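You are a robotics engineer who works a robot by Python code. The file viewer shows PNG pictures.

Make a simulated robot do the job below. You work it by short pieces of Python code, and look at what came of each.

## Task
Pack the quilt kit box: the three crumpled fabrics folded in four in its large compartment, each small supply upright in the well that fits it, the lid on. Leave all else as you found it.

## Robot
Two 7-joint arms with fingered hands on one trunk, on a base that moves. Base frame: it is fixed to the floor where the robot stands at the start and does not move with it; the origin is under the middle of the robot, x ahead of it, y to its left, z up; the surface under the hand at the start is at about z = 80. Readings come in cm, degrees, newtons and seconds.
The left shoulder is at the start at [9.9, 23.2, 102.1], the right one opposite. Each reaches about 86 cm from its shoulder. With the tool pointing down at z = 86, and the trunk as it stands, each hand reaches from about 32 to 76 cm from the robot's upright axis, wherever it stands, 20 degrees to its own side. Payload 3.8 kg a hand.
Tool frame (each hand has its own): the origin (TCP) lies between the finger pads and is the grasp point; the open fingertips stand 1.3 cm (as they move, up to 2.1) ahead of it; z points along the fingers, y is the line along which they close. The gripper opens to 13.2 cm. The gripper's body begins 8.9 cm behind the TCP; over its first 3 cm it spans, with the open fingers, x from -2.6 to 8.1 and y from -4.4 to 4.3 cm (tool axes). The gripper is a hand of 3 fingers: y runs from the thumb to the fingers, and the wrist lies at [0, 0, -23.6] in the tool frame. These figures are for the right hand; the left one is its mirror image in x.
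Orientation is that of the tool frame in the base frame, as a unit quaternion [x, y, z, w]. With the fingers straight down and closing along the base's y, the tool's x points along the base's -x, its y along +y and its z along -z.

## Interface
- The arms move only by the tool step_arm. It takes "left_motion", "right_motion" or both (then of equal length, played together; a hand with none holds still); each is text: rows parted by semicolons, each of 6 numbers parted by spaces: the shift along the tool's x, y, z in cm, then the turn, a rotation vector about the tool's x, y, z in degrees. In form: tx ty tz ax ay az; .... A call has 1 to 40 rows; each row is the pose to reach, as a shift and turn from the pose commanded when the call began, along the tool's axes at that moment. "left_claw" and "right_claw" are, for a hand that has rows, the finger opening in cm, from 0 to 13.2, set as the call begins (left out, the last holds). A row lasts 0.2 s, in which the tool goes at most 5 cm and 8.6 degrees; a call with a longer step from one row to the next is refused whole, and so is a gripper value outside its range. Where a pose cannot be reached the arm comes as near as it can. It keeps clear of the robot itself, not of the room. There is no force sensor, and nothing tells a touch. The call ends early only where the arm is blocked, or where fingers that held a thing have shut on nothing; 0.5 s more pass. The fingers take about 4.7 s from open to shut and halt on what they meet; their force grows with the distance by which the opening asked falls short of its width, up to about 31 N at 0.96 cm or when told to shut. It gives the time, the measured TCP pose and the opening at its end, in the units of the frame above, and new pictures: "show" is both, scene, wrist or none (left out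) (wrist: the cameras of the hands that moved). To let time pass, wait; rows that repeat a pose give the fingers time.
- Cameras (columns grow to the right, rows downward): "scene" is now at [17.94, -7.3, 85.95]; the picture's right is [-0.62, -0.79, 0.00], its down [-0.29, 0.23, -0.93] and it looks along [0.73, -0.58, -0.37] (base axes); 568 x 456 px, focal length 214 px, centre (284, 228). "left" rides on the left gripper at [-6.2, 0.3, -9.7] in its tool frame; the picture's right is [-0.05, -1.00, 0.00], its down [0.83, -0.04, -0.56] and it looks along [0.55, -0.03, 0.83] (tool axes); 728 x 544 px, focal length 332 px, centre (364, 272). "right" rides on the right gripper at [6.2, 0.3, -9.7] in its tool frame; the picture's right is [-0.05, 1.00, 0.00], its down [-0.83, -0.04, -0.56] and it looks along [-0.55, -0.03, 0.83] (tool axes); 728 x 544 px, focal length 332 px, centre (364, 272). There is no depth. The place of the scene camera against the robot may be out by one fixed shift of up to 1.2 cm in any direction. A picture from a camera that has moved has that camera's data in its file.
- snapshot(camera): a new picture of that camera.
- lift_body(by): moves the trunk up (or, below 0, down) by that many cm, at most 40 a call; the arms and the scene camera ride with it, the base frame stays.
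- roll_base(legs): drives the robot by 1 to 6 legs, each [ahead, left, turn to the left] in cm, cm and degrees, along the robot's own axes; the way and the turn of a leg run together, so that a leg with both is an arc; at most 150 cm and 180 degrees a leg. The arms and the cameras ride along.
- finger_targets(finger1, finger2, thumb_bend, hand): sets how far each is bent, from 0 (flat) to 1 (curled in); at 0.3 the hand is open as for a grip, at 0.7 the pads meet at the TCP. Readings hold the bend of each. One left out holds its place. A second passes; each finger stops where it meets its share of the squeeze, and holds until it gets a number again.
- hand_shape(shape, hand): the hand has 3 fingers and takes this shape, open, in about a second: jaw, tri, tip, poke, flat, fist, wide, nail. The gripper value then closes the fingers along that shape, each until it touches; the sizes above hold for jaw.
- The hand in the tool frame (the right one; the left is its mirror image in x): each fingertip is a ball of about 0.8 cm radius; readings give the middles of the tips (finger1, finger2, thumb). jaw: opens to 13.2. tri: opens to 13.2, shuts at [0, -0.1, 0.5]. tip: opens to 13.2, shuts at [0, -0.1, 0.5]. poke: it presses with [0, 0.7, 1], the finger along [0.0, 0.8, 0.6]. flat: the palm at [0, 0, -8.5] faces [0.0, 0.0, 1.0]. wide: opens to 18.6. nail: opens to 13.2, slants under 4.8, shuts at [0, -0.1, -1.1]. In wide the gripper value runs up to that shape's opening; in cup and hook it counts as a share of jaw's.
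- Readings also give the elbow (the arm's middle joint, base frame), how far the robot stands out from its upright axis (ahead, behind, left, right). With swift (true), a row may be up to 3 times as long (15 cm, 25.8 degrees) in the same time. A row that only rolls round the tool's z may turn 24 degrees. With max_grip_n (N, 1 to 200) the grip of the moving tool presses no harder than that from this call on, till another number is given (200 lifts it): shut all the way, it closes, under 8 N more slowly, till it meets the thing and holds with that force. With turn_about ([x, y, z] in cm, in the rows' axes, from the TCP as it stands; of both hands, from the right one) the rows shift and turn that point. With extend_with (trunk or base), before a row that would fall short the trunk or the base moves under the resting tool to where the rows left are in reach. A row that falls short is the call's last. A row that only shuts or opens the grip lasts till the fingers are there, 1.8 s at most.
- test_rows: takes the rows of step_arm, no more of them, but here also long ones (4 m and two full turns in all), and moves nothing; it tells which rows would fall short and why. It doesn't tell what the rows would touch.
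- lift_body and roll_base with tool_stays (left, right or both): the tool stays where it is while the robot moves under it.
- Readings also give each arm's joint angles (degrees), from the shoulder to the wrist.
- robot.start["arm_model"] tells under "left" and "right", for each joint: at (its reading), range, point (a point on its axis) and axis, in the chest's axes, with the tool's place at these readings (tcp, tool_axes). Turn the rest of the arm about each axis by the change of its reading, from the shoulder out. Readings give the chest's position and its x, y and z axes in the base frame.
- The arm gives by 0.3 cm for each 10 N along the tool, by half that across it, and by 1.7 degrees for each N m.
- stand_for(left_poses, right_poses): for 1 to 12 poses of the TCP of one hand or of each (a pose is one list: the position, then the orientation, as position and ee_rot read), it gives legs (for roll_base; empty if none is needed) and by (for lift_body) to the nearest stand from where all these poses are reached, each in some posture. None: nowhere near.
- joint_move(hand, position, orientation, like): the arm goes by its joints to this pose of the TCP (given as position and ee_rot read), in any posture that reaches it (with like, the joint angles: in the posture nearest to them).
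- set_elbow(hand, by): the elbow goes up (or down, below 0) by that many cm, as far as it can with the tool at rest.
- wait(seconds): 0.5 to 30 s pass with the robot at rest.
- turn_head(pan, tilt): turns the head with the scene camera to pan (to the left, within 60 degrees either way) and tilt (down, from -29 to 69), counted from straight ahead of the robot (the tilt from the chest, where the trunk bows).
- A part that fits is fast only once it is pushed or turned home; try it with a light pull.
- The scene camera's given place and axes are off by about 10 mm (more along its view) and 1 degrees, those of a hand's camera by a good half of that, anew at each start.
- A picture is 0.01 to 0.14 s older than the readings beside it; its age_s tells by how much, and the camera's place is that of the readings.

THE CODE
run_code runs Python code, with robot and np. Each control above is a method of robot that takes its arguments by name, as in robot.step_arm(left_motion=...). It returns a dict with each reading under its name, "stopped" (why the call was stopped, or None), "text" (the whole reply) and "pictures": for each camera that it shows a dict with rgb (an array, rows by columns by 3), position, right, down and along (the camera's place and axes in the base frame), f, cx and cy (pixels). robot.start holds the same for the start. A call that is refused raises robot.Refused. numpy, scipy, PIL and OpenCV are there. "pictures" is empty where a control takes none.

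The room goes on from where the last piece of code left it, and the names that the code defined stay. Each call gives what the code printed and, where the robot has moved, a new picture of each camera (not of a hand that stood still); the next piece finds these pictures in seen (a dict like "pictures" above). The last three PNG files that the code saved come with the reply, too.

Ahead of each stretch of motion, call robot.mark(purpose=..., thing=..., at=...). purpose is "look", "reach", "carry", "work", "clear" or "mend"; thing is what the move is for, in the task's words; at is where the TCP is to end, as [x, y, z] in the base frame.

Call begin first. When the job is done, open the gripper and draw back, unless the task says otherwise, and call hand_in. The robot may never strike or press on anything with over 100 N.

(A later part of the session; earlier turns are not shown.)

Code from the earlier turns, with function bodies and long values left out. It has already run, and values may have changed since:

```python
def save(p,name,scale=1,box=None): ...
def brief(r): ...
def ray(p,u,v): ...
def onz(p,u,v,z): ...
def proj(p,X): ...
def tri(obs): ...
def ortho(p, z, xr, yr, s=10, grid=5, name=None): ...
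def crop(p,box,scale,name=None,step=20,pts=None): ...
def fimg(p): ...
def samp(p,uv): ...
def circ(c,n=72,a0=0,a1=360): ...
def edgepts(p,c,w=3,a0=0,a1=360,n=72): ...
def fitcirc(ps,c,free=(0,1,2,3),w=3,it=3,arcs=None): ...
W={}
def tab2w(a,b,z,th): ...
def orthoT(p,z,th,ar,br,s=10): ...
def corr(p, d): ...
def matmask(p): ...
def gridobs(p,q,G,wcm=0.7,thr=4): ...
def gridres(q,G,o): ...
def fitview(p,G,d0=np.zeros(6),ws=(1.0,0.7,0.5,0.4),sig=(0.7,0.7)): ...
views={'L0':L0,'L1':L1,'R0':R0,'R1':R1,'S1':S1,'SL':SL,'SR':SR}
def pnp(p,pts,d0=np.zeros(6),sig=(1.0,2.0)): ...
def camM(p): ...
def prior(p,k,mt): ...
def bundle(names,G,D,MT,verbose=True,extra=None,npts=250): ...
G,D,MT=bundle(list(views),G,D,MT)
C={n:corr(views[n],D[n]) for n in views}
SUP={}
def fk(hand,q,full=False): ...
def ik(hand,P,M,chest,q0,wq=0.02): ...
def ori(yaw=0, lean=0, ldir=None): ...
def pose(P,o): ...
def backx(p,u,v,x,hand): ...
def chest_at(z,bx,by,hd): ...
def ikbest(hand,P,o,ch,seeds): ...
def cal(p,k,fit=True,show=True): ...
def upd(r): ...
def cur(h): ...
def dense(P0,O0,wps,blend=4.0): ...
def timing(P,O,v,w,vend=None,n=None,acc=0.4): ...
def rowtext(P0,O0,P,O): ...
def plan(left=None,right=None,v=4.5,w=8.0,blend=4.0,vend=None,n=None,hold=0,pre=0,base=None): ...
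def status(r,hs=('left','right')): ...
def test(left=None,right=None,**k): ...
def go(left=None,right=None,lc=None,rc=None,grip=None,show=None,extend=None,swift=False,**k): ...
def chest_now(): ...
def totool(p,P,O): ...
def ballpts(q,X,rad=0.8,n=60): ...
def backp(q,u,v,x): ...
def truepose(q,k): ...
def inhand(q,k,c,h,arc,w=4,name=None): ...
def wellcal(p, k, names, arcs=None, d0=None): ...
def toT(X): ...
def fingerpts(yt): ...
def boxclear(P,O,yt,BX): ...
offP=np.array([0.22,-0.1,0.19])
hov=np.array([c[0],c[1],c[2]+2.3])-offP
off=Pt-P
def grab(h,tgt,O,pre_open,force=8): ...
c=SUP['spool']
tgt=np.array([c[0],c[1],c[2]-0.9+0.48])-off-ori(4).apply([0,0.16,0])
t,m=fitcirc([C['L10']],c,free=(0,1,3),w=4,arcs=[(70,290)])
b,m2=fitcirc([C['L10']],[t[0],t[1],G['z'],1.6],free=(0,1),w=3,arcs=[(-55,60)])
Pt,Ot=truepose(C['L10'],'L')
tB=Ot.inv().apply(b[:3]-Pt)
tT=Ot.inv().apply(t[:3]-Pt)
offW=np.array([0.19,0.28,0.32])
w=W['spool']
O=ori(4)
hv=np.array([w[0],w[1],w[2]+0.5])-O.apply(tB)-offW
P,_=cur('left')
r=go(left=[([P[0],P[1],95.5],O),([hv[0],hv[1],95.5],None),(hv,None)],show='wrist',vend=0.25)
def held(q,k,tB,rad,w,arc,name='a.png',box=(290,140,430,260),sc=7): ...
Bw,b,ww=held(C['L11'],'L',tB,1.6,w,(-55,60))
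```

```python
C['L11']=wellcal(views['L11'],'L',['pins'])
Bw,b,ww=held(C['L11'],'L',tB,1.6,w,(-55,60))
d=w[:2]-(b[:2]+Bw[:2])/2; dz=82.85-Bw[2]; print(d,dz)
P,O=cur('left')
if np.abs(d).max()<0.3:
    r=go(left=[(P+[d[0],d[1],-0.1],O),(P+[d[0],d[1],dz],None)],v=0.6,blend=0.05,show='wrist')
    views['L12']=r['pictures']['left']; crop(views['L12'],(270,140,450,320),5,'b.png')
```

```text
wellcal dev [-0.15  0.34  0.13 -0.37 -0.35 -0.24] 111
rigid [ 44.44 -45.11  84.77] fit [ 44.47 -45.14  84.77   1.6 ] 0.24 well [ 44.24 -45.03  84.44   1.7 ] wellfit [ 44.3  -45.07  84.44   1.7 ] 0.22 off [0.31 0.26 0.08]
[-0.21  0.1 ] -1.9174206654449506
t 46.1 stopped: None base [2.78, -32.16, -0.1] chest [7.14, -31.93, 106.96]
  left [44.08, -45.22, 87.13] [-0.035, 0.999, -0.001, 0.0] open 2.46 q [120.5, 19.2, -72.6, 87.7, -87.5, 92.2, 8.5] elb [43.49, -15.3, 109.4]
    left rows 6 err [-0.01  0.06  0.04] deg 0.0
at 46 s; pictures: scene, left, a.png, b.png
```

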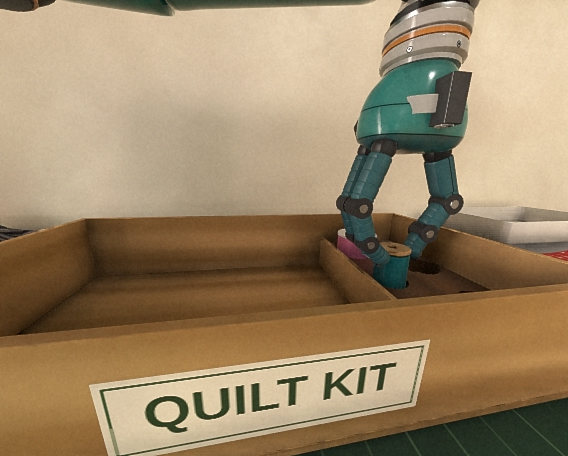

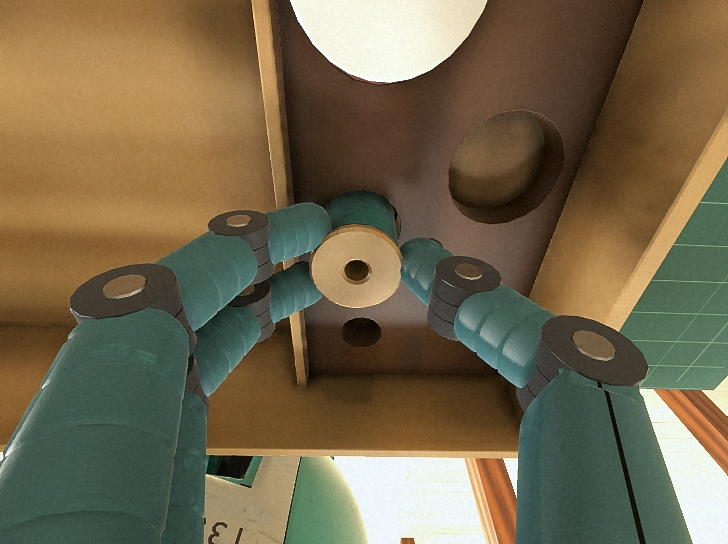

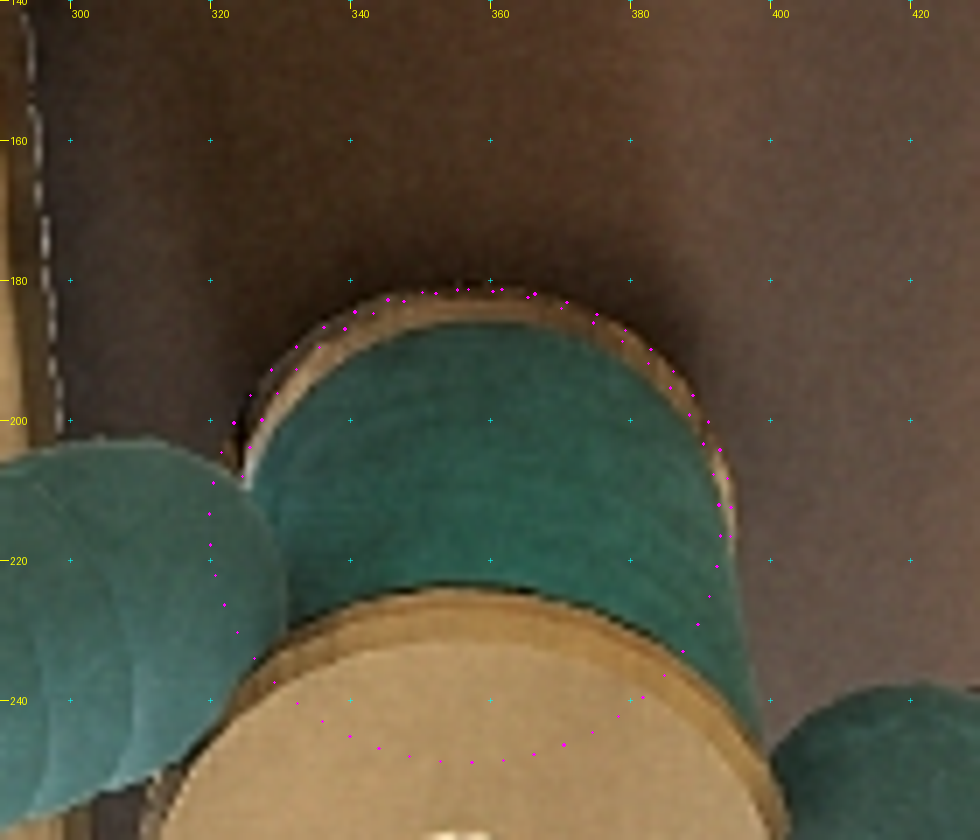

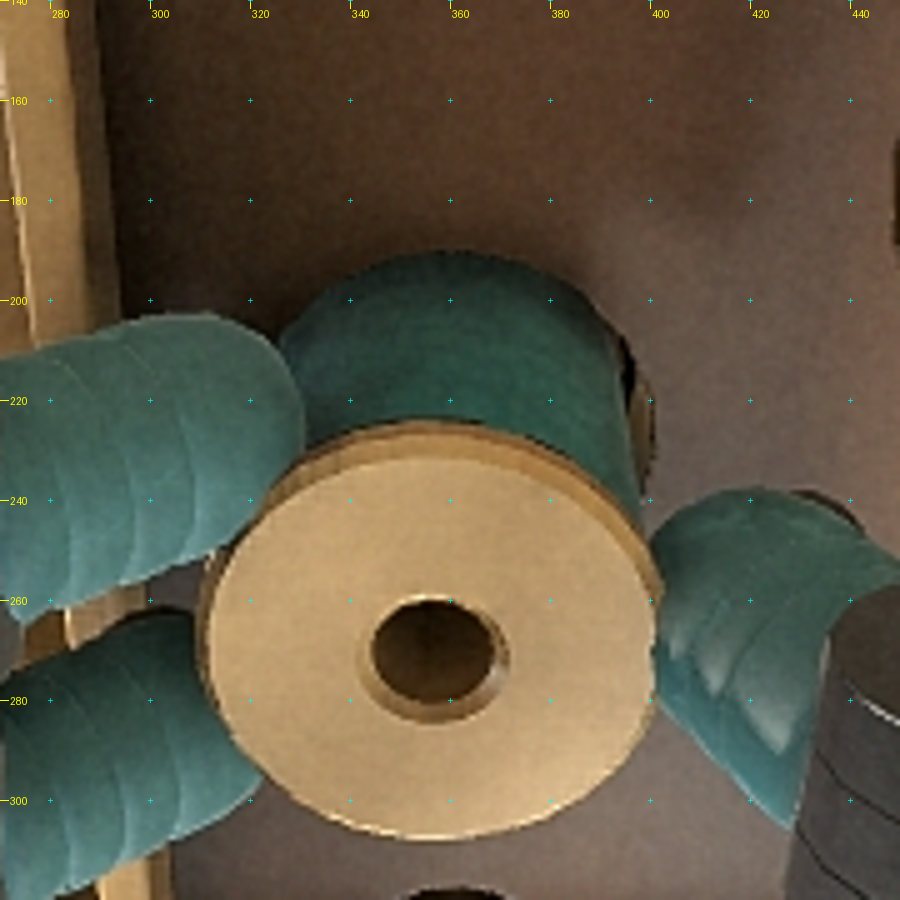

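```python
c=SUP['thimble']; offP=np.array([0.1,-0.2,0.2])
hov=np.array([c[0],c[1],c[2]+2.3])-offP
P,O=cur('left')
wp=[([P[0],P[1],95],O),([44,25,95],None),([hov[0],hov[1],91],ori(4)),(hov,None)]
t=test(left=wp+[(hov-[0,0,3],None)],blend=5)
if t['text'].startswith('every'):
    robot.mark(purpose='clear',thing='the thread spool',at=[P[0],P[1],95])
    r=go(left=[([P[0],P[1],P[2]+0.01],O)],lc=3.6,n=1)
    robot.mark(purpose='reach',thing='the thimble',at=[c[0],c[1],82.8])
    r=go(left=wp,show='wrist',blend=5)
    views['L13']=r['pictures']['left']; C['L13']=cal(views['L13'],'L'); D['L13']=C['L13']['_d']
    Pt,Ot=truepose(C['L13'],'L'); P,O=cur('left'); off=Pt-P; print('off',off)
    crop(views['L13'],(290,150,420,280),7,'a.png',pts=np.concatenate([proj(C['L13'],circ(c,36)),proj(C['L13'],circ([c[0],c[1],G['z'],0.9],36))]))
```

```text
25 rows: every row is in reach
left fingertips at the last pose, as now bent (base frame): [[42.2, 44.6, 81.9], [39.8, 44.7, 81.9], [41.3, 40.7, 82.0]]
t 47.3 stopped: None base [2.78, -32.16, -0.1] chest [7.14, -31.93, 106.96]
  left [44.09, -45.22, 87.16] [-0.035, 0.999, -0.001, 0.0] open 3.47 q [120.5, 19.2, -72.6, 87.7, -87.5, 92.3, 8.5] elb [43.49, -15.3, 109.4]
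    left rows 1 err [0.01 0.   0.02] deg 0.0
t 52.6 stopped: None base [2.78, -32.16, -0.1] chest [7.13, -31.91, 107.03]
  left [41.1, 42.81, 85.34] [-0.035, 0.999, -0.001, -0.003] open 3.51 q [76.4, 104.7, -75.1, 47.7, -61.3, 80.3, -124.1] elb [19.6, 22.59, 112.82]
    left rows 24 err [-0.1   0.04  0.07] deg 0.36
cal L dev [ 0.07  0.21  0.03  0.12 -0.05 -0.12] n 551 res 0.37
off [ 0.08 -0.25  0.13]
at 53 s; pictures: scene, left, a.png
```

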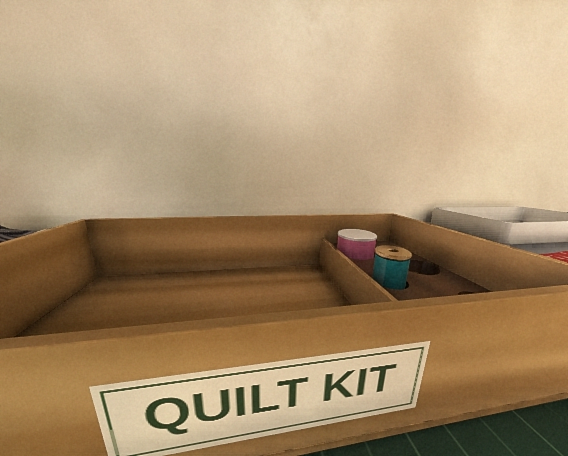

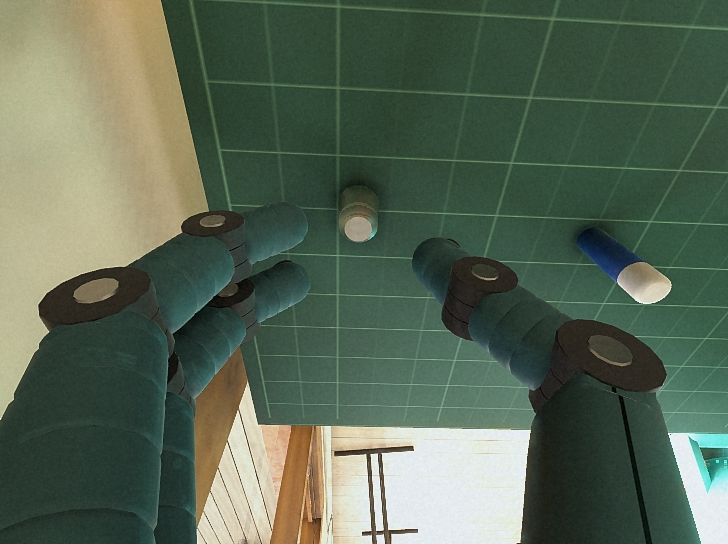

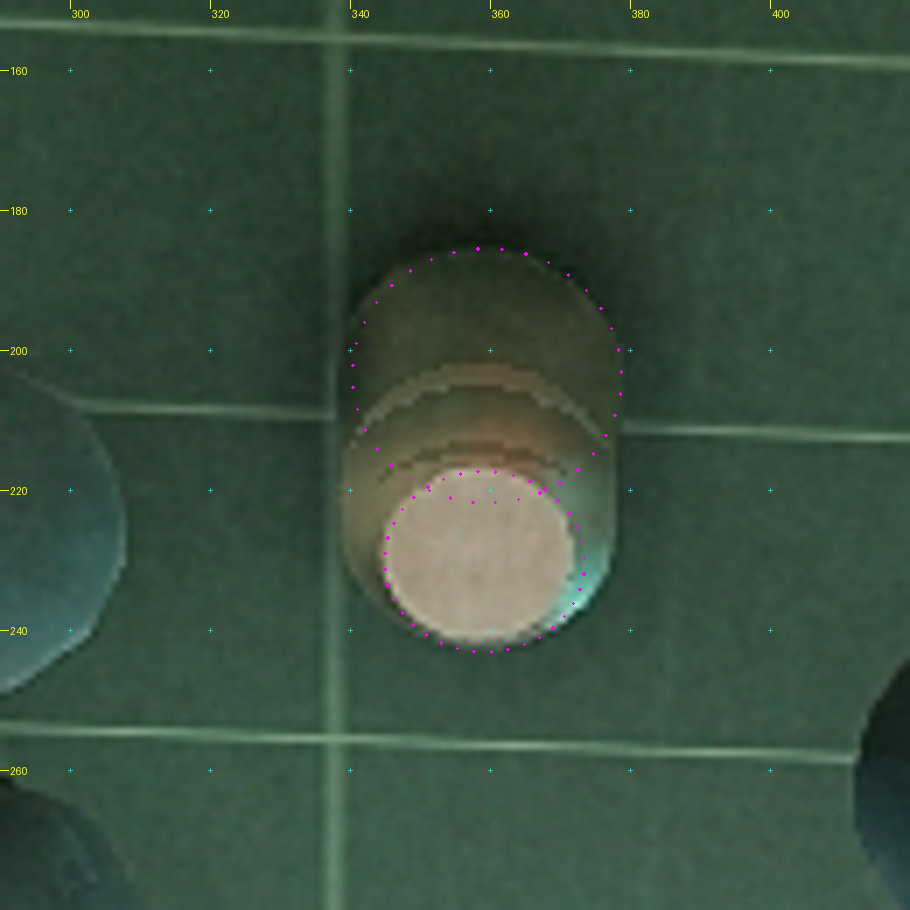

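```python
t,m=fitcirc([C['L13']],c,free=(0,1,3),w=3); print(t,m)
c=SUP['thimble']=np.array([t[0],t[1],83.15,t[3]])
tgt=np.array([c[0],c[1],G['z']+1.7+0.48])-off-ori(4).apply([0.08,0.15,0])
r=grab('left',tgt,ori(4),2.8,force=6)
views['L14']=r['pictures']['left']; C['L14']=cal(views['L14'],'L'); D['L14']=C['L14']['_d']
t,m=fitcirc([C['L14']],c,free=(0,1,3),w=4); b,m2=fitcirc([C['L14']],[t[0],t[1],G['z'],0.9],free=(0,1),w=3,arcs=[(-55,60)]); print(t,m,b,m2)
Pt,Ot=truepose(C['L14'],'L'); tB=Ot.inv().apply(b[:3]-Pt); tT=Ot.inv().apply(t[:3]-Pt); print(tT,tB)
crop(views['L14'],(290,180,430,310),7,'a.png',pts=np.concatenate([proj(C['L14'],circ(t,36)),proj(C['L14'],circ(b,18,-80,80))]))
```

```text
[41.34 42.62 83.17  0.55] 0.20690349935134267
t 53.6 stopped: None base [2.78, -32.16, -0.1] chest [7.12, -31.92, 107.03]
  left [41.41, 42.72, 82.47] [-0.035, 0.999, 0.003, 0.003] open 2.89 q [73.1, 103.4, -76.1, 48.9, -58.8, 75.3, -123.8] elb [19.8, 22.71, 111.89]
    left rows 3 err [ 0.05  0.   -0.02] deg 0.49
t 55.5 stopped: None base [2.78, -32.16, -0.1] chest [7.13, -31.92, 107.02]
  left [41.4, 42.72, 82.49] [-0.035, 0.999, 0.003, 0.003] open 0.9 q [73.1, 103.5, -76.1, 49.0, -58.8, 75.4, -123.8] elb [19.81, 22.69, 111.99]
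[[-1.2, 0.59, 0.41], [1.19, 1.42, 0.54], [0.0, -1.35, 0.34]]
cal L dev [ 0.1   0.18  0.04  0.16 -0.06 -0.15] n 465 res 0.34
[41.32 42.59 83.15  0.54] 0.24850124933367346 [41.37 42.55 80.44  0.9 ] 0.6025850216853518
[ 0.2   0.15 -0.53] [0.17 0.11 2.18]
at 55 s; pictures: scene, left, a.png
```

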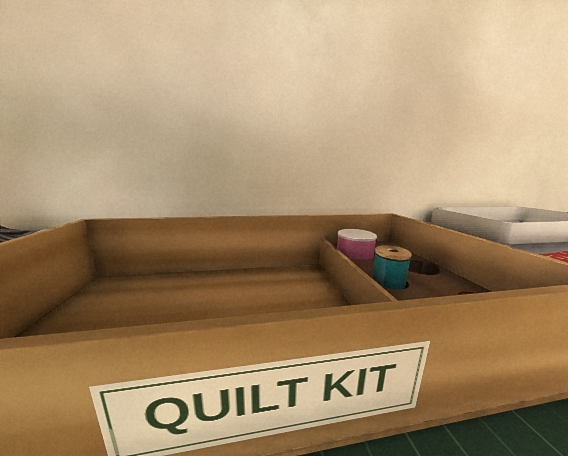

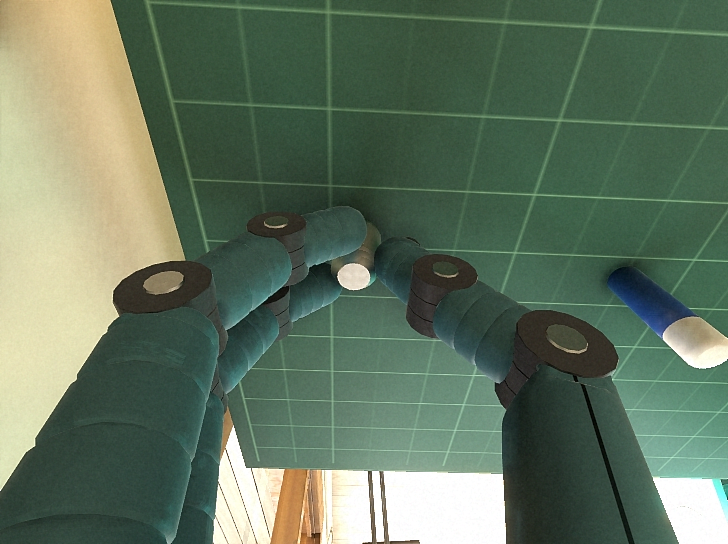

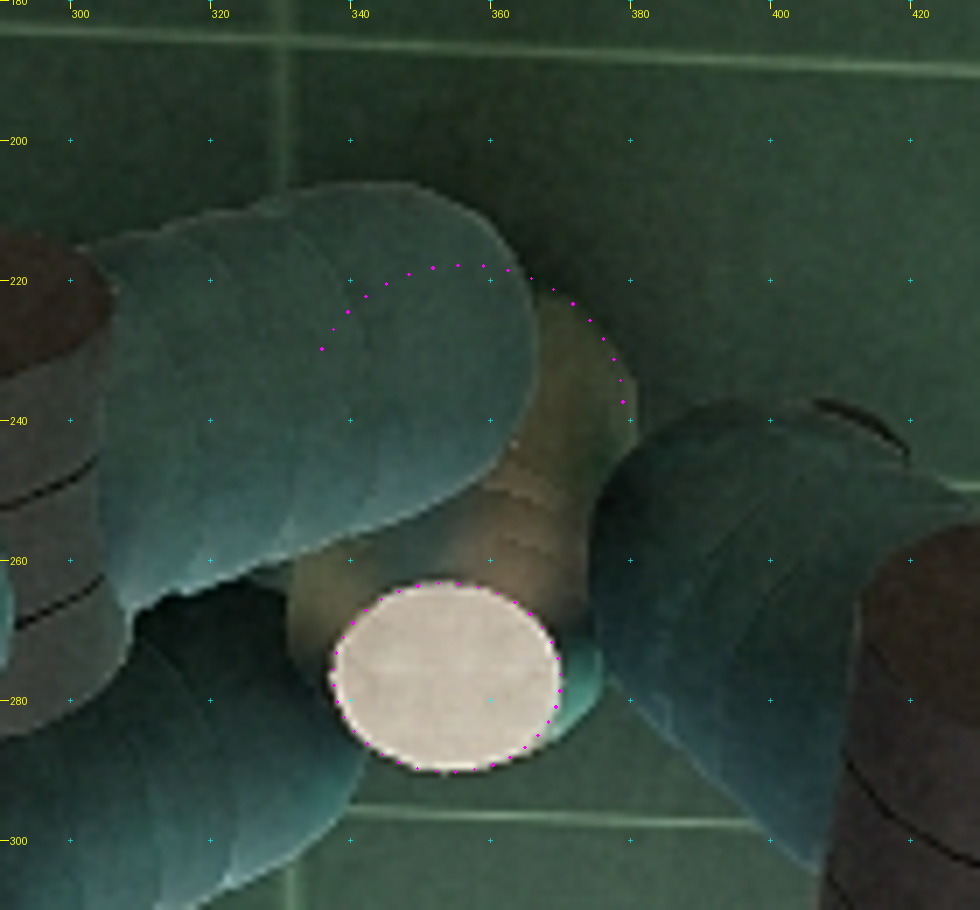

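```python
tB=np.array([0.2,0.1,2.18]); offW=np.array([0.27,0.26,0.12]); w=W['thimble']; O=ori(4)
hv=np.array([w[0],w[1],w[2]+0.5])-O.apply(tB)-offW
P,_=cur('left')
robot.mark(purpose='carry',thing='the thimble',at=list(hv-[0,0,1.2]))
r=go(left=[([P[0],P[1]-0.5,88],O),([43,25,94],None),([43,-15,94],None),([hv[0]+0.3,hv[1],94],None),(hv,None)],show='wrist',vend=0.25)
print(r['left_fingertips'])
views['L15']=r['pictures']['left']; C['L15']=wellcal(views['L15'],'L',['yellow'])
q=C['L15']; Pt,Ot=truepose(q,'L'); Bw=Pt+Ot.apply(tB); Tw=Pt+Ot.apply(tT); print(Bw,Tw,fitcirc([q],[*Tw,.54],free=(0,1,3),w=4),w,Pt-cur('left')[0])
crop(q,(290,170,500,320),5,'a.png',pts=np.concatenate([proj(q,circ([*Bw,.9],24)),proj(q,circ(w,48)),proj(q,circ(W['yellow'],48))]))
```

```text
t 61.0 stopped: None base [2.78, -32.16, -0.1] chest [7.08, -31.92, 107.23]
  left [38.25, -46.06, 87.28] [-0.034, 0.999, -0.002, -0.001] open 0.59 q [121.1, 17.1, -72.7, 95.9, -86.9, 91.5, 18.9] elb [43.09, -16.5, 109.89]
    left rows 25 err [ 0.03 -0.    0.28] deg 0.28
[[-1.21, 0.63, 0.48], [1.11, 1.38, 0.64], [0.03, -1.22, 0.44]]
wellcal dev [-0.02  0.24  0.03 -0.25 -0.22 -0.29] 30
[ 38.29 -45.84  85.28] [ 38.29 -45.77  87.98] (array([ 38.33, -45.73,  87.98,   0.55]), 0.2516757631831207) [ 38.28 -45.71  84.44   1.05] [0.25 0.15 0.18]
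at 61 s; pictures: scene, left, a.png
```

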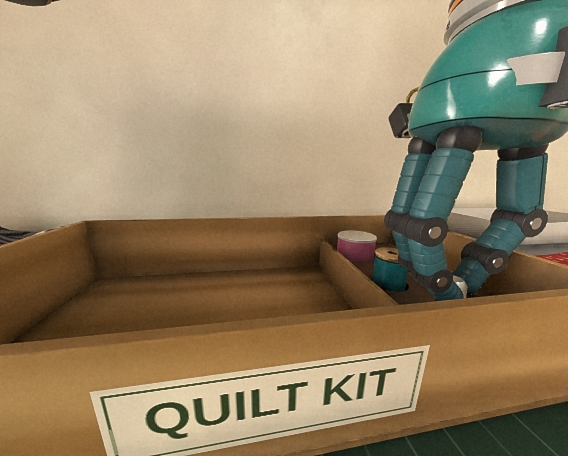

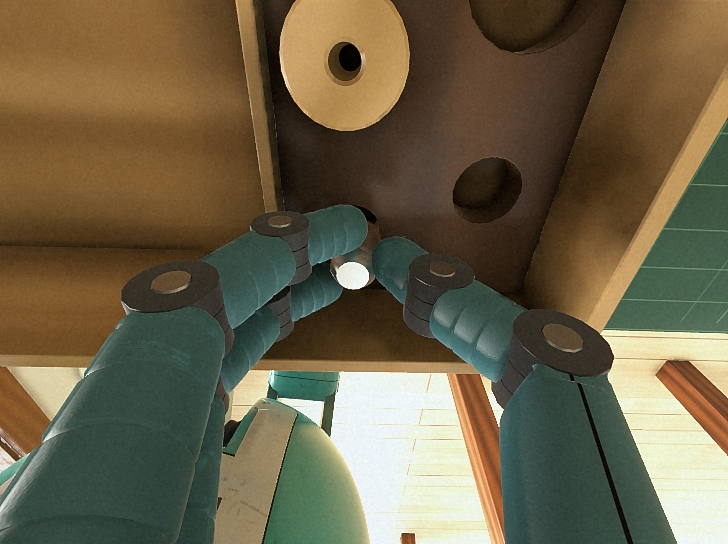

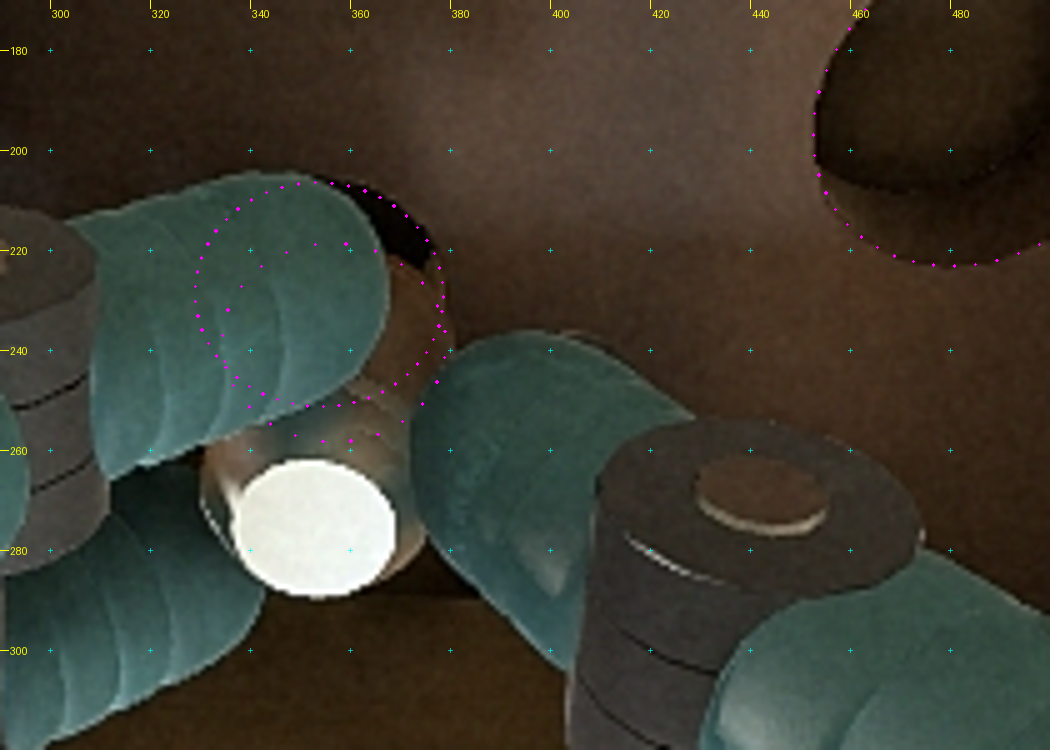

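```python
s=robot.snapshot(camera='left'); print(s['text'][:600]); print(s['pictures']['left']['position'],views['L15']['position'])
P,O=cur('left'); d=np.array([-0.02,0.17])
r=go(left=[(P+[d[0],d[1],-0.35],O),(P+[d[0],d[1],-1.15],None)],v=0.45,blend=0.05,show='wrist'); print(r['left_fingertips'])
views['L16']=r['pictures']['left']; q=C['L16']=wellcal(views['L16'],'L',['yellow'])
Pt,Ot=truepose(q,'L'); Bw=Pt+Ot.apply(tB); Tw=Pt+Ot.apply(tT); print(Bw,Tw,fitcirc([q],[*Tw,.54],free=(0,1,3),w=4),w,Pt-cur('left')[0])
crop(q,(290,170,500,320),5,'a.png',pts=np.concatenate([proj(q,circ(w,48)),proj(q,circ(W['yellow'],48))]))
```

```text
taken
[ 44.44 -45.27  97.07] [ 44.44 -45.27  97.07]
t 62.1 stopped: None base [2.78, -32.16, -0.1] chest [7.09, -31.92, 107.23]
  left [38.27, -45.89, 86.2] [-0.034, 0.999, -0.002, -0.001] open 0.59 q [120.0, 17.2, -73.6, 96.4, -87.9, 90.7, 19.0] elb [43.2, -16.31, 109.31]
    left rows 5 err [0.04 0.   0.07] deg 0.0
[[-1.21, 0.63, 0.48], [1.11, 1.38, 0.64], [0.03, -1.22, 0.44]]
wellcal dev [-0.02  0.18 -0.82 -0.05  0.07 -0.12] 15
[ 38.   -45.87  84.23] [ 38.   -45.82  86.94] (array([ 38.04, -45.78,  86.94,   0.55]), 0.26256855791830286) [ 38.28 -45.71  84.44   1.05] [-0.06 -0.07  0.21]
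at 62 s; pictures: scene, left, a.png
```

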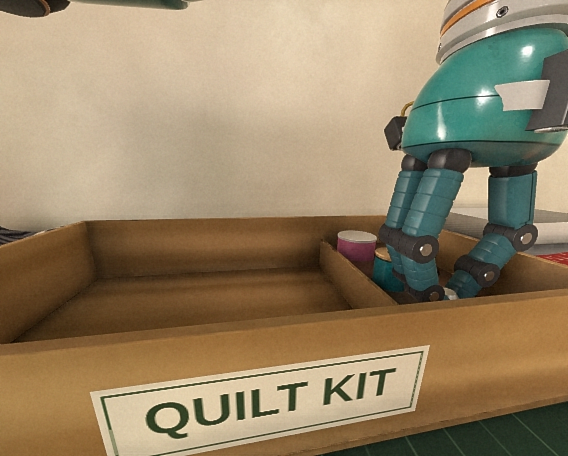

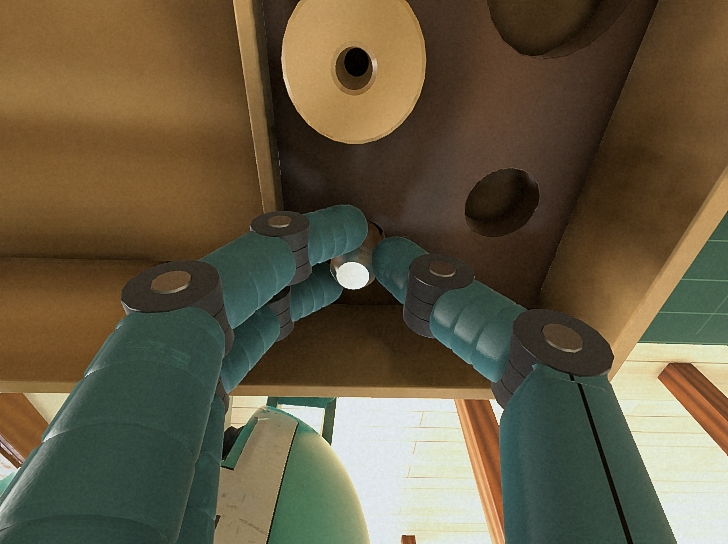

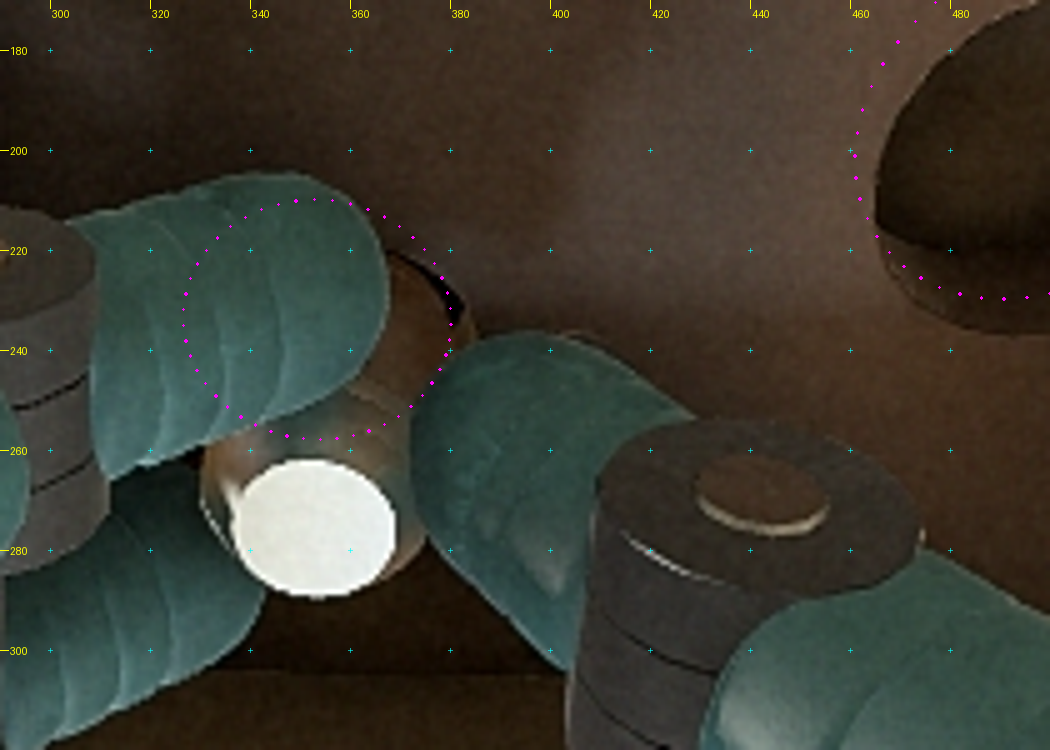

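```python
P,O=cur('left')
r=go(left=[(P+[0,0,-0.42],O)],v=0.45)
robot.mark(purpose='clear',thing='the thimble',at=[39,-44,95])
P,O=cur('left')
r=go(left=[(P+[0,0,7],O),([39.5,-42,95],ori(10))],lc=3.0,pre=4,show='wrist')
views['L17']=r['pictures']['left']; q=C['L17']=wellcal(views['L17'],'L',['yellow'],d0=C['L15']['_d'])
crop(q,(300,100,540,280),4.5,'a.png',pts=np.concatenate([proj(q,circ(w,48)),proj(q,circ(W['yellow'],48))]))
for z in (85.5,): print(fitcirc([q],[*w[:2],z,0.55],free=(0,1,3),w=4))
```

```text
t 63.1 stopped: None base [2.78, -32.16, -0.1] chest [7.08, -31.92, 107.23]
  left [38.28, -45.9, 85.72] [-0.034, 0.999, -0.002, -0.001] open 0.59 q [119.7, 17.1, -74.0, 96.4, -88.4, 90.3, 19.0] elb [43.22, -16.29, 109.0]
    left rows 3 err [ 0.01 -0.01 -0.06] deg 0.0
t 66.2 stopped: None base [2.78, -32.16, -0.1] chest [7.09, -31.91, 107.23]
  left [39.45, -41.98, 95.04] [-0.09, 0.996, 0.0, -0.001] open 3.0 q [125.6, 25.4, -66.1, 99.6, -78.9, 97.8, 23.5] elb [43.39, -12.7, 114.1]
    left rows 9 err [-0.05  0.02  0.04] deg 0.35
wellcal dev [-0.13 -0.2   0.03  0.14 -0.07 -0.02] 140
(array([ 38.32, -45.67,  85.5 ,   0.56]), 0.010051293473202745)
at 66 s; pictures: scene, left, a.png
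```

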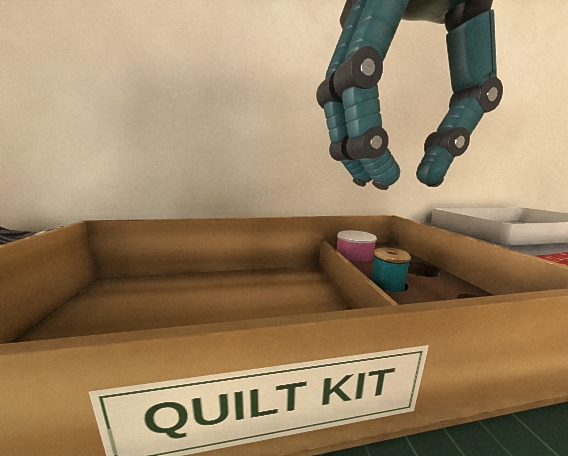

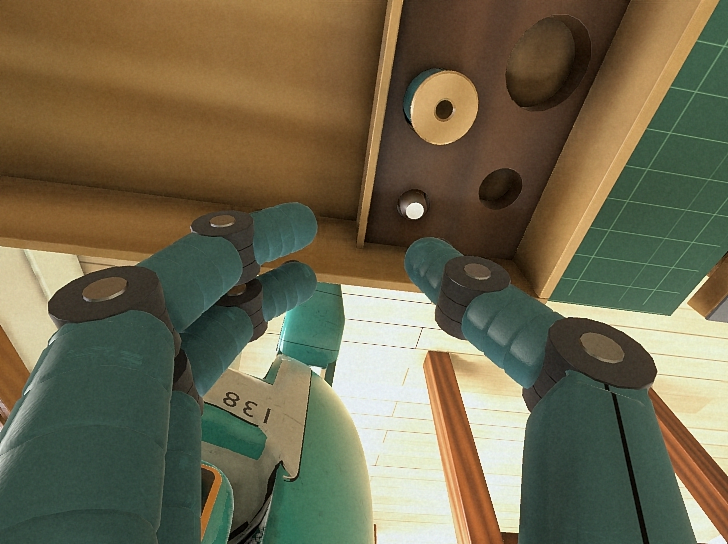

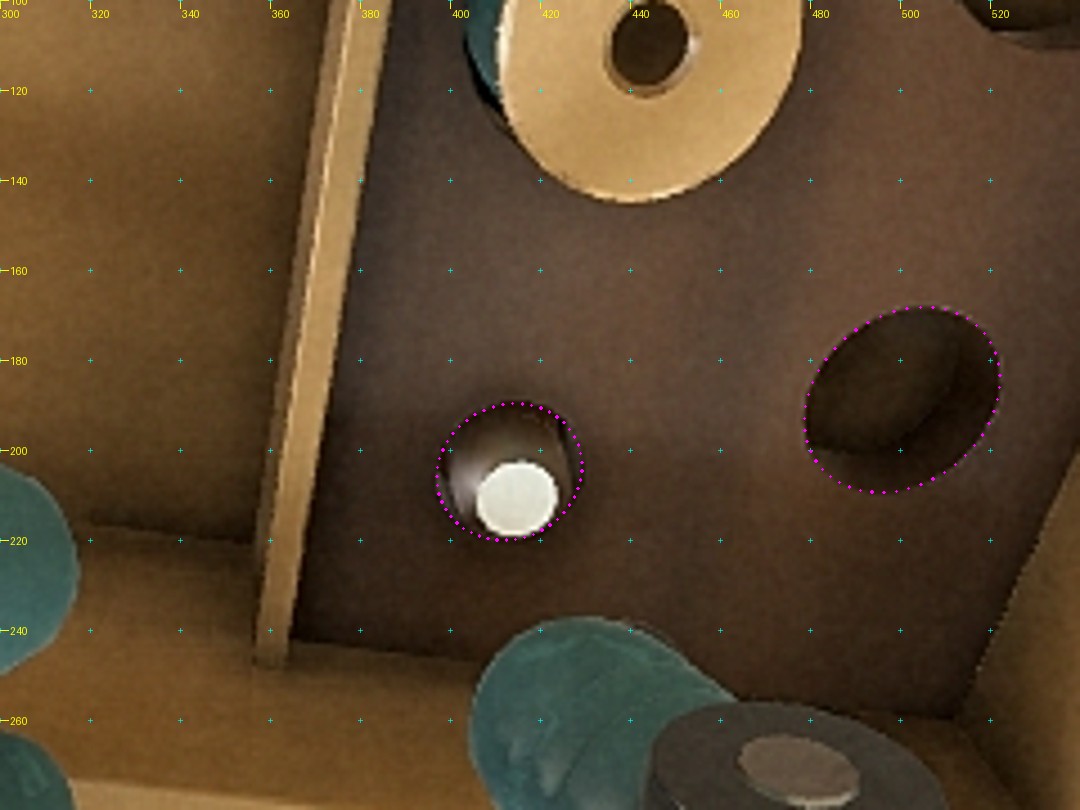

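```python
c=SUP['yellow']; offP=np.array([0.15,-0.15,0.2]); O=ori(90)
hov=np.array([c[0],c[1],c[2]+2.3])-offP
wp=[([hov[0],hov[1]-3,95],O),([hov[0],hov[1],91],None),(hov,None)]
t=test(left=wp+[(hov-[0,0,3],None),([hov[0],hov[1],95.5],None),([*W['yellow'][:2],95.5],None),([*W['yellow'][:2],87],None)],v=9,w=16,blend=1)
if t['text'].startswith('every'):
    robot.mark(purpose='reach',thing='the yellow wax cylinder',at=[c[0],c[1],84.8])
    r=go(left=wp,lc=4.2,show='wrist',blend=5)
    views['L18']=r['pictures']['left']; q=C['L18']=cal(views['L18'],'L'); D['L18']=q['_d']
    Pt,Ot=truepose(q,'L'); P,O_=cur('left'); off=Pt-P; print('off',off)
    c,m=fitcirc([q,C['L2'],C['L1'],C['L0']],c,w=3); print(c,m)
    crop(q,(290,150,420,280),7,'a.png',pts=np.concatenate([proj(q,circ(c,36)),proj(q,circ([c[0],c[1],G['z'],c[3]],36))]))
```

```text
19 rows: every row is in reach
left fingertips at the last pose, as now bent (base frame): [[38.2, -49.6, 86.5], [38.2, -52.0, 86.4], [42.9, -50.8, 86.6]]
t 70.2 stopped: None base [2.78, -32.16, -0.1] chest [7.14, -31.94, 106.93]
  left [46.11, 17.9, 87.31] [-0.707, 0.708, 0.001, 0.0] open 4.17 q [85.3, 111.3, -66.0, 102.4, -74.3, 78.9, 14.1] elb [17.0, 22.3, 115.9]
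    left rows 17 err [ 0.23 -0.04  0.02] deg 0.14
cal L dev [-0.18  0.09  0.55  0.13  0.23  0.01] n 780 res 0.38
off [ 0.24 -0.25  0.21]
[46.04 17.83 85.12  1.24] 0.20397161605132186
at 70 s; pictures: scene, left, a.png
```

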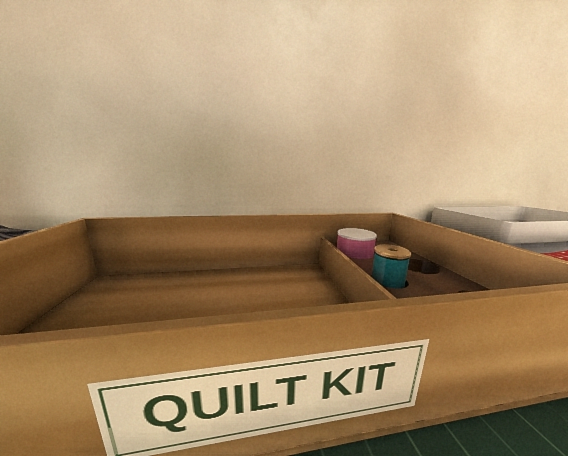

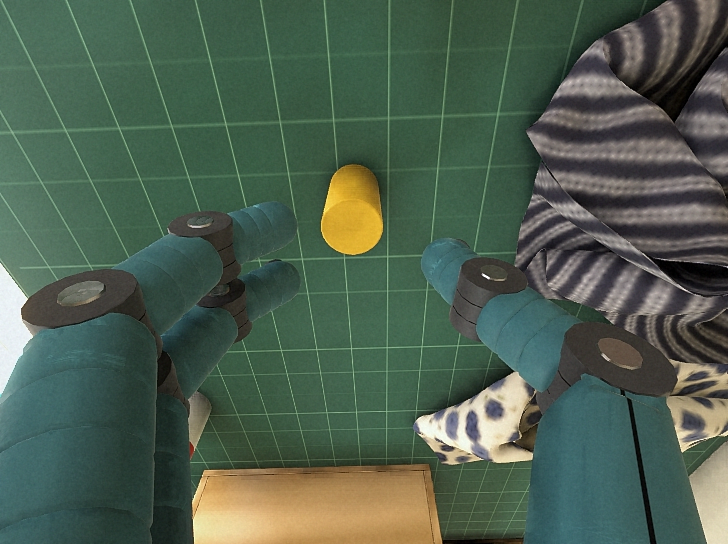

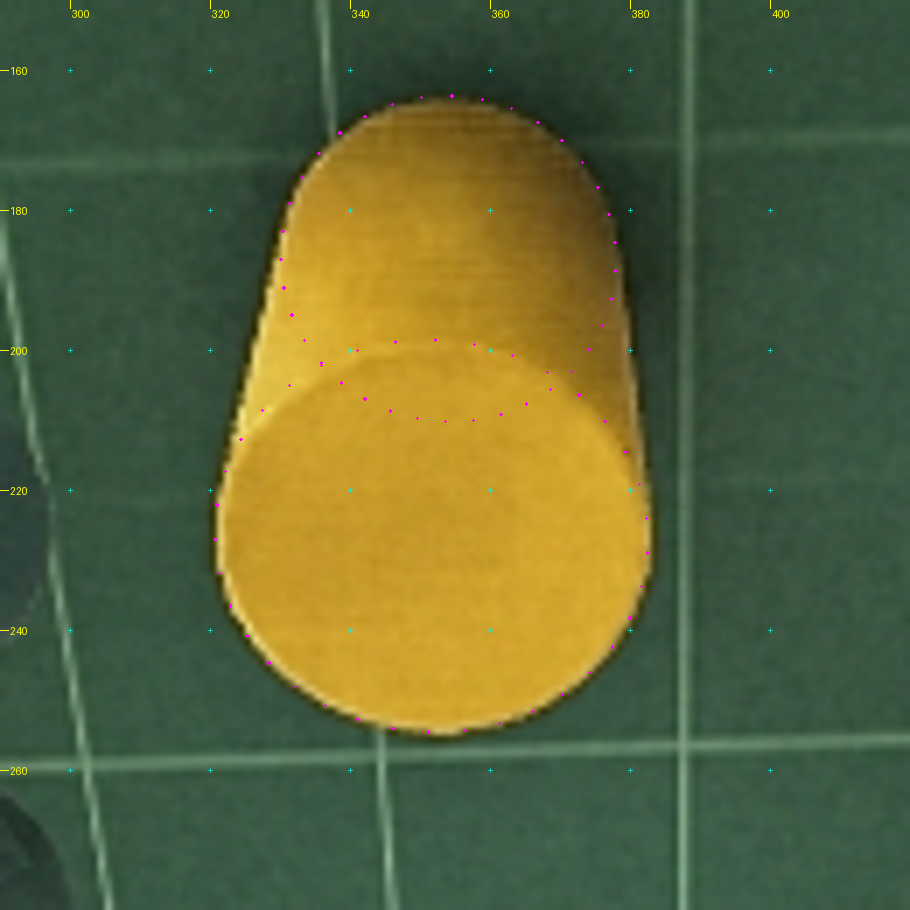

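```python
SUP['yellow']=c
tgt=np.array([c[0],c[1],c[2]-0.75+0.48])-off-O.apply([-0.03,0.12,0])
r=grab('left',tgt,O,3.5,force=7)
views['L19']=r['pictures']['left']; q=C['L19']=cal(views['L19'],'L'); D['L19']=q['_d']
t,m=fitcirc([q],c,free=(0,1,3),w=4,arcs=[(160,380)]); b,m2=fitcirc([q],[t[0],t[1],G['z'],1.24],free=(0,1),w=3,arcs=[(50,150)]); print(t,m,b,m2)
Pt,Ot=truepose(q,'L'); tB=Ot.inv().apply(b[:3]-Pt); tT=Ot.inv().apply(t[:3]-Pt); print(tT,tB)
crop(q,(290,180,430,310),7,'a.png',pts=np.concatenate([proj(q,circ(t,36)),proj(q,circ(b,18,10,170))]))
```

```text
t 71.2 stopped: None base [2.78, -32.16, -0.1] chest [7.15, -31.93, 106.93]
  left [45.95, 18.04, 84.63] [-0.707, 0.708, 0.001, 0.0] open 3.55 q [82.6, 110.6, -67.6, 102.9, -75.5, 74.6, 14.3] elb [17.3, 22.4, 115.5]
    left rows 3 err [ 0.03 -0.01 -0.02] deg 0.14
t 72.7 stopped: None base [2.78, -32.16, -0.1] chest [7.15, -31.94, 106.93]
  left [45.96, 18.05, 84.67] [-0.707, 0.708, 0.001, 0.0] open 1.72 q [82.7, 110.6, -67.6, 102.9, -75.4, 74.6, 14.2] elb [17.3, 22.4, 115.5]
[[-1.16, 1.55, 0.51], [1.26, 1.7, 0.55], [0.03, -1.76, 0.36]]
cal L dev [-0.25  0.36  0.17  0.09  0.24 -0.  ] n 619 res 0.37
[46.06 17.83 85.12  1.22] 0.2697809648867364 [46.11 17.89 80.44  1.24] 0.0019863052785281925
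[-0.05  0.13 -0.25] [-0.13  0.1   4.43]
at 73 s; pictures: scene, left, a.png
```

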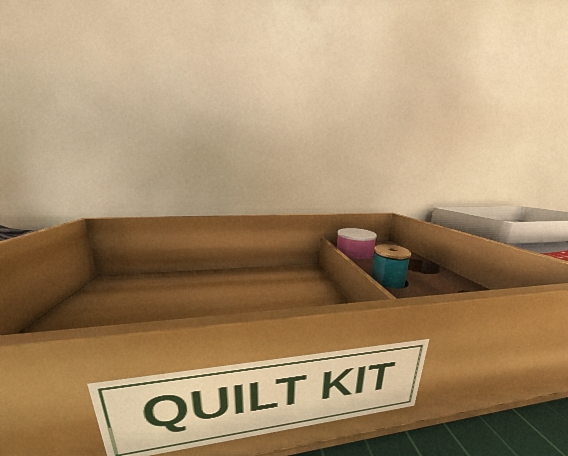

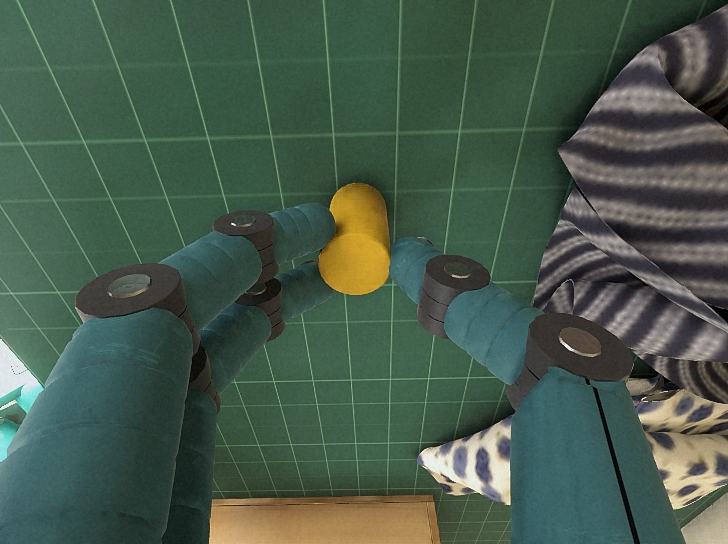

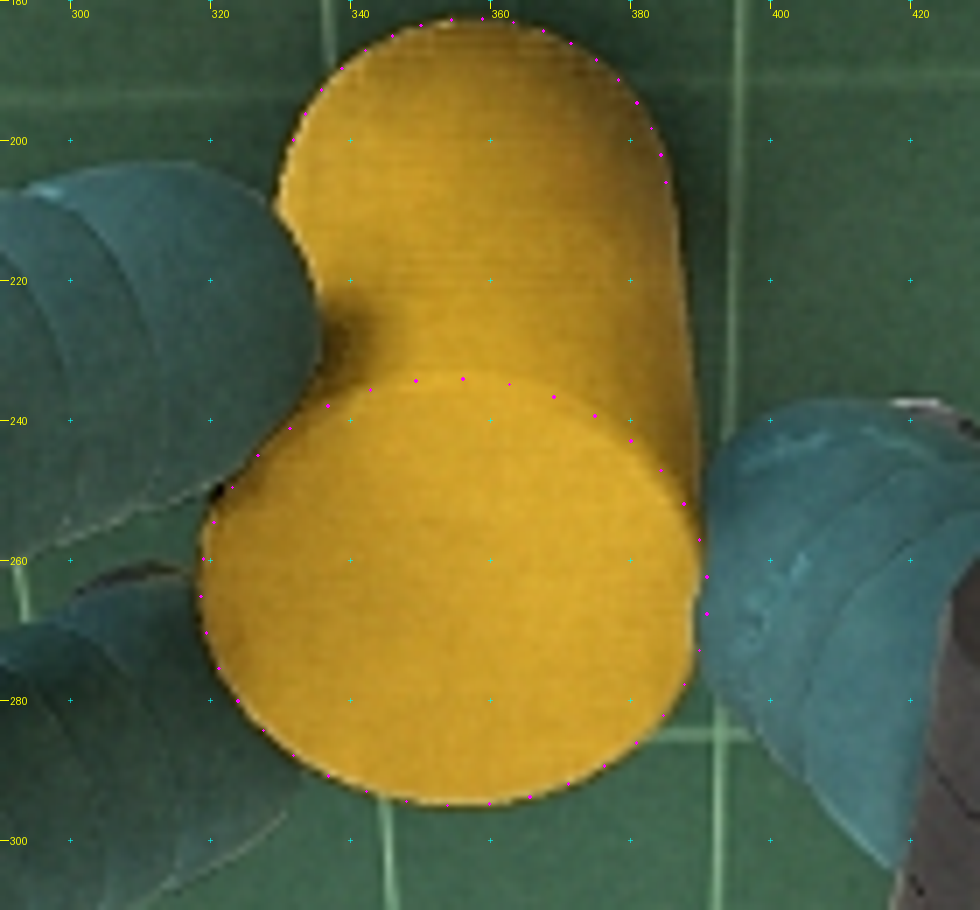

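```python
offW=np.array([0.35,0.15,0.18]); w=W['yellow']; O=ori(90)
hv=np.array([w[0],w[1],w[2]+0.5])-O.apply(tB)-offW
P,_=cur('left')
robot.mark(purpose='carry',thing='the yellow wax cylinder',at=list(hv-[0,0,2.1]))
r=go(left=[([P[0],P[1],95.5],O),([hv[0],hv[1],95.5],None),(hv,None)],show='wrist',vend=0.25); print(r['left_fingertips'])
views['L20']=r['pictures']['left']; p=views['L20']
d0=prior(p,'L',MT)+np.array([-0.2,0.2,0.2,-0.1,0.1,0])
q=C['L20']=cal(p,'L')
crop(q,(230,60,560,330),3.3,'a.png',pts=np.concatenate([proj(q,circ(c_,48)) for c_ in W.values()]))
```

```text
t 77.3 stopped: None base [2.78, -32.16, -0.1] chest [7.14, -31.94, 106.98]
  left [40.1, -51.13, 89.28] [-0.706, 0.708, -0.001, 0.001] open 1.79 q [128.0, 9.9, -74.1, 80.3, -82.8, 90.7, 98.0] elb [41.41, -21.2, 112.19]
    left rows 21 err [-0.17 -0.05  0.09] deg 0.23
[[-1.16, 1.55, 0.51], [1.2, 1.67, 0.47], [0.01, -1.7, 0.41]]
cal L dev [-0.09  0.07 -0.02  0.37  0.06 -0.18] n 161 res 0.23
at 77 s; pictures: scene, left, a.png
```

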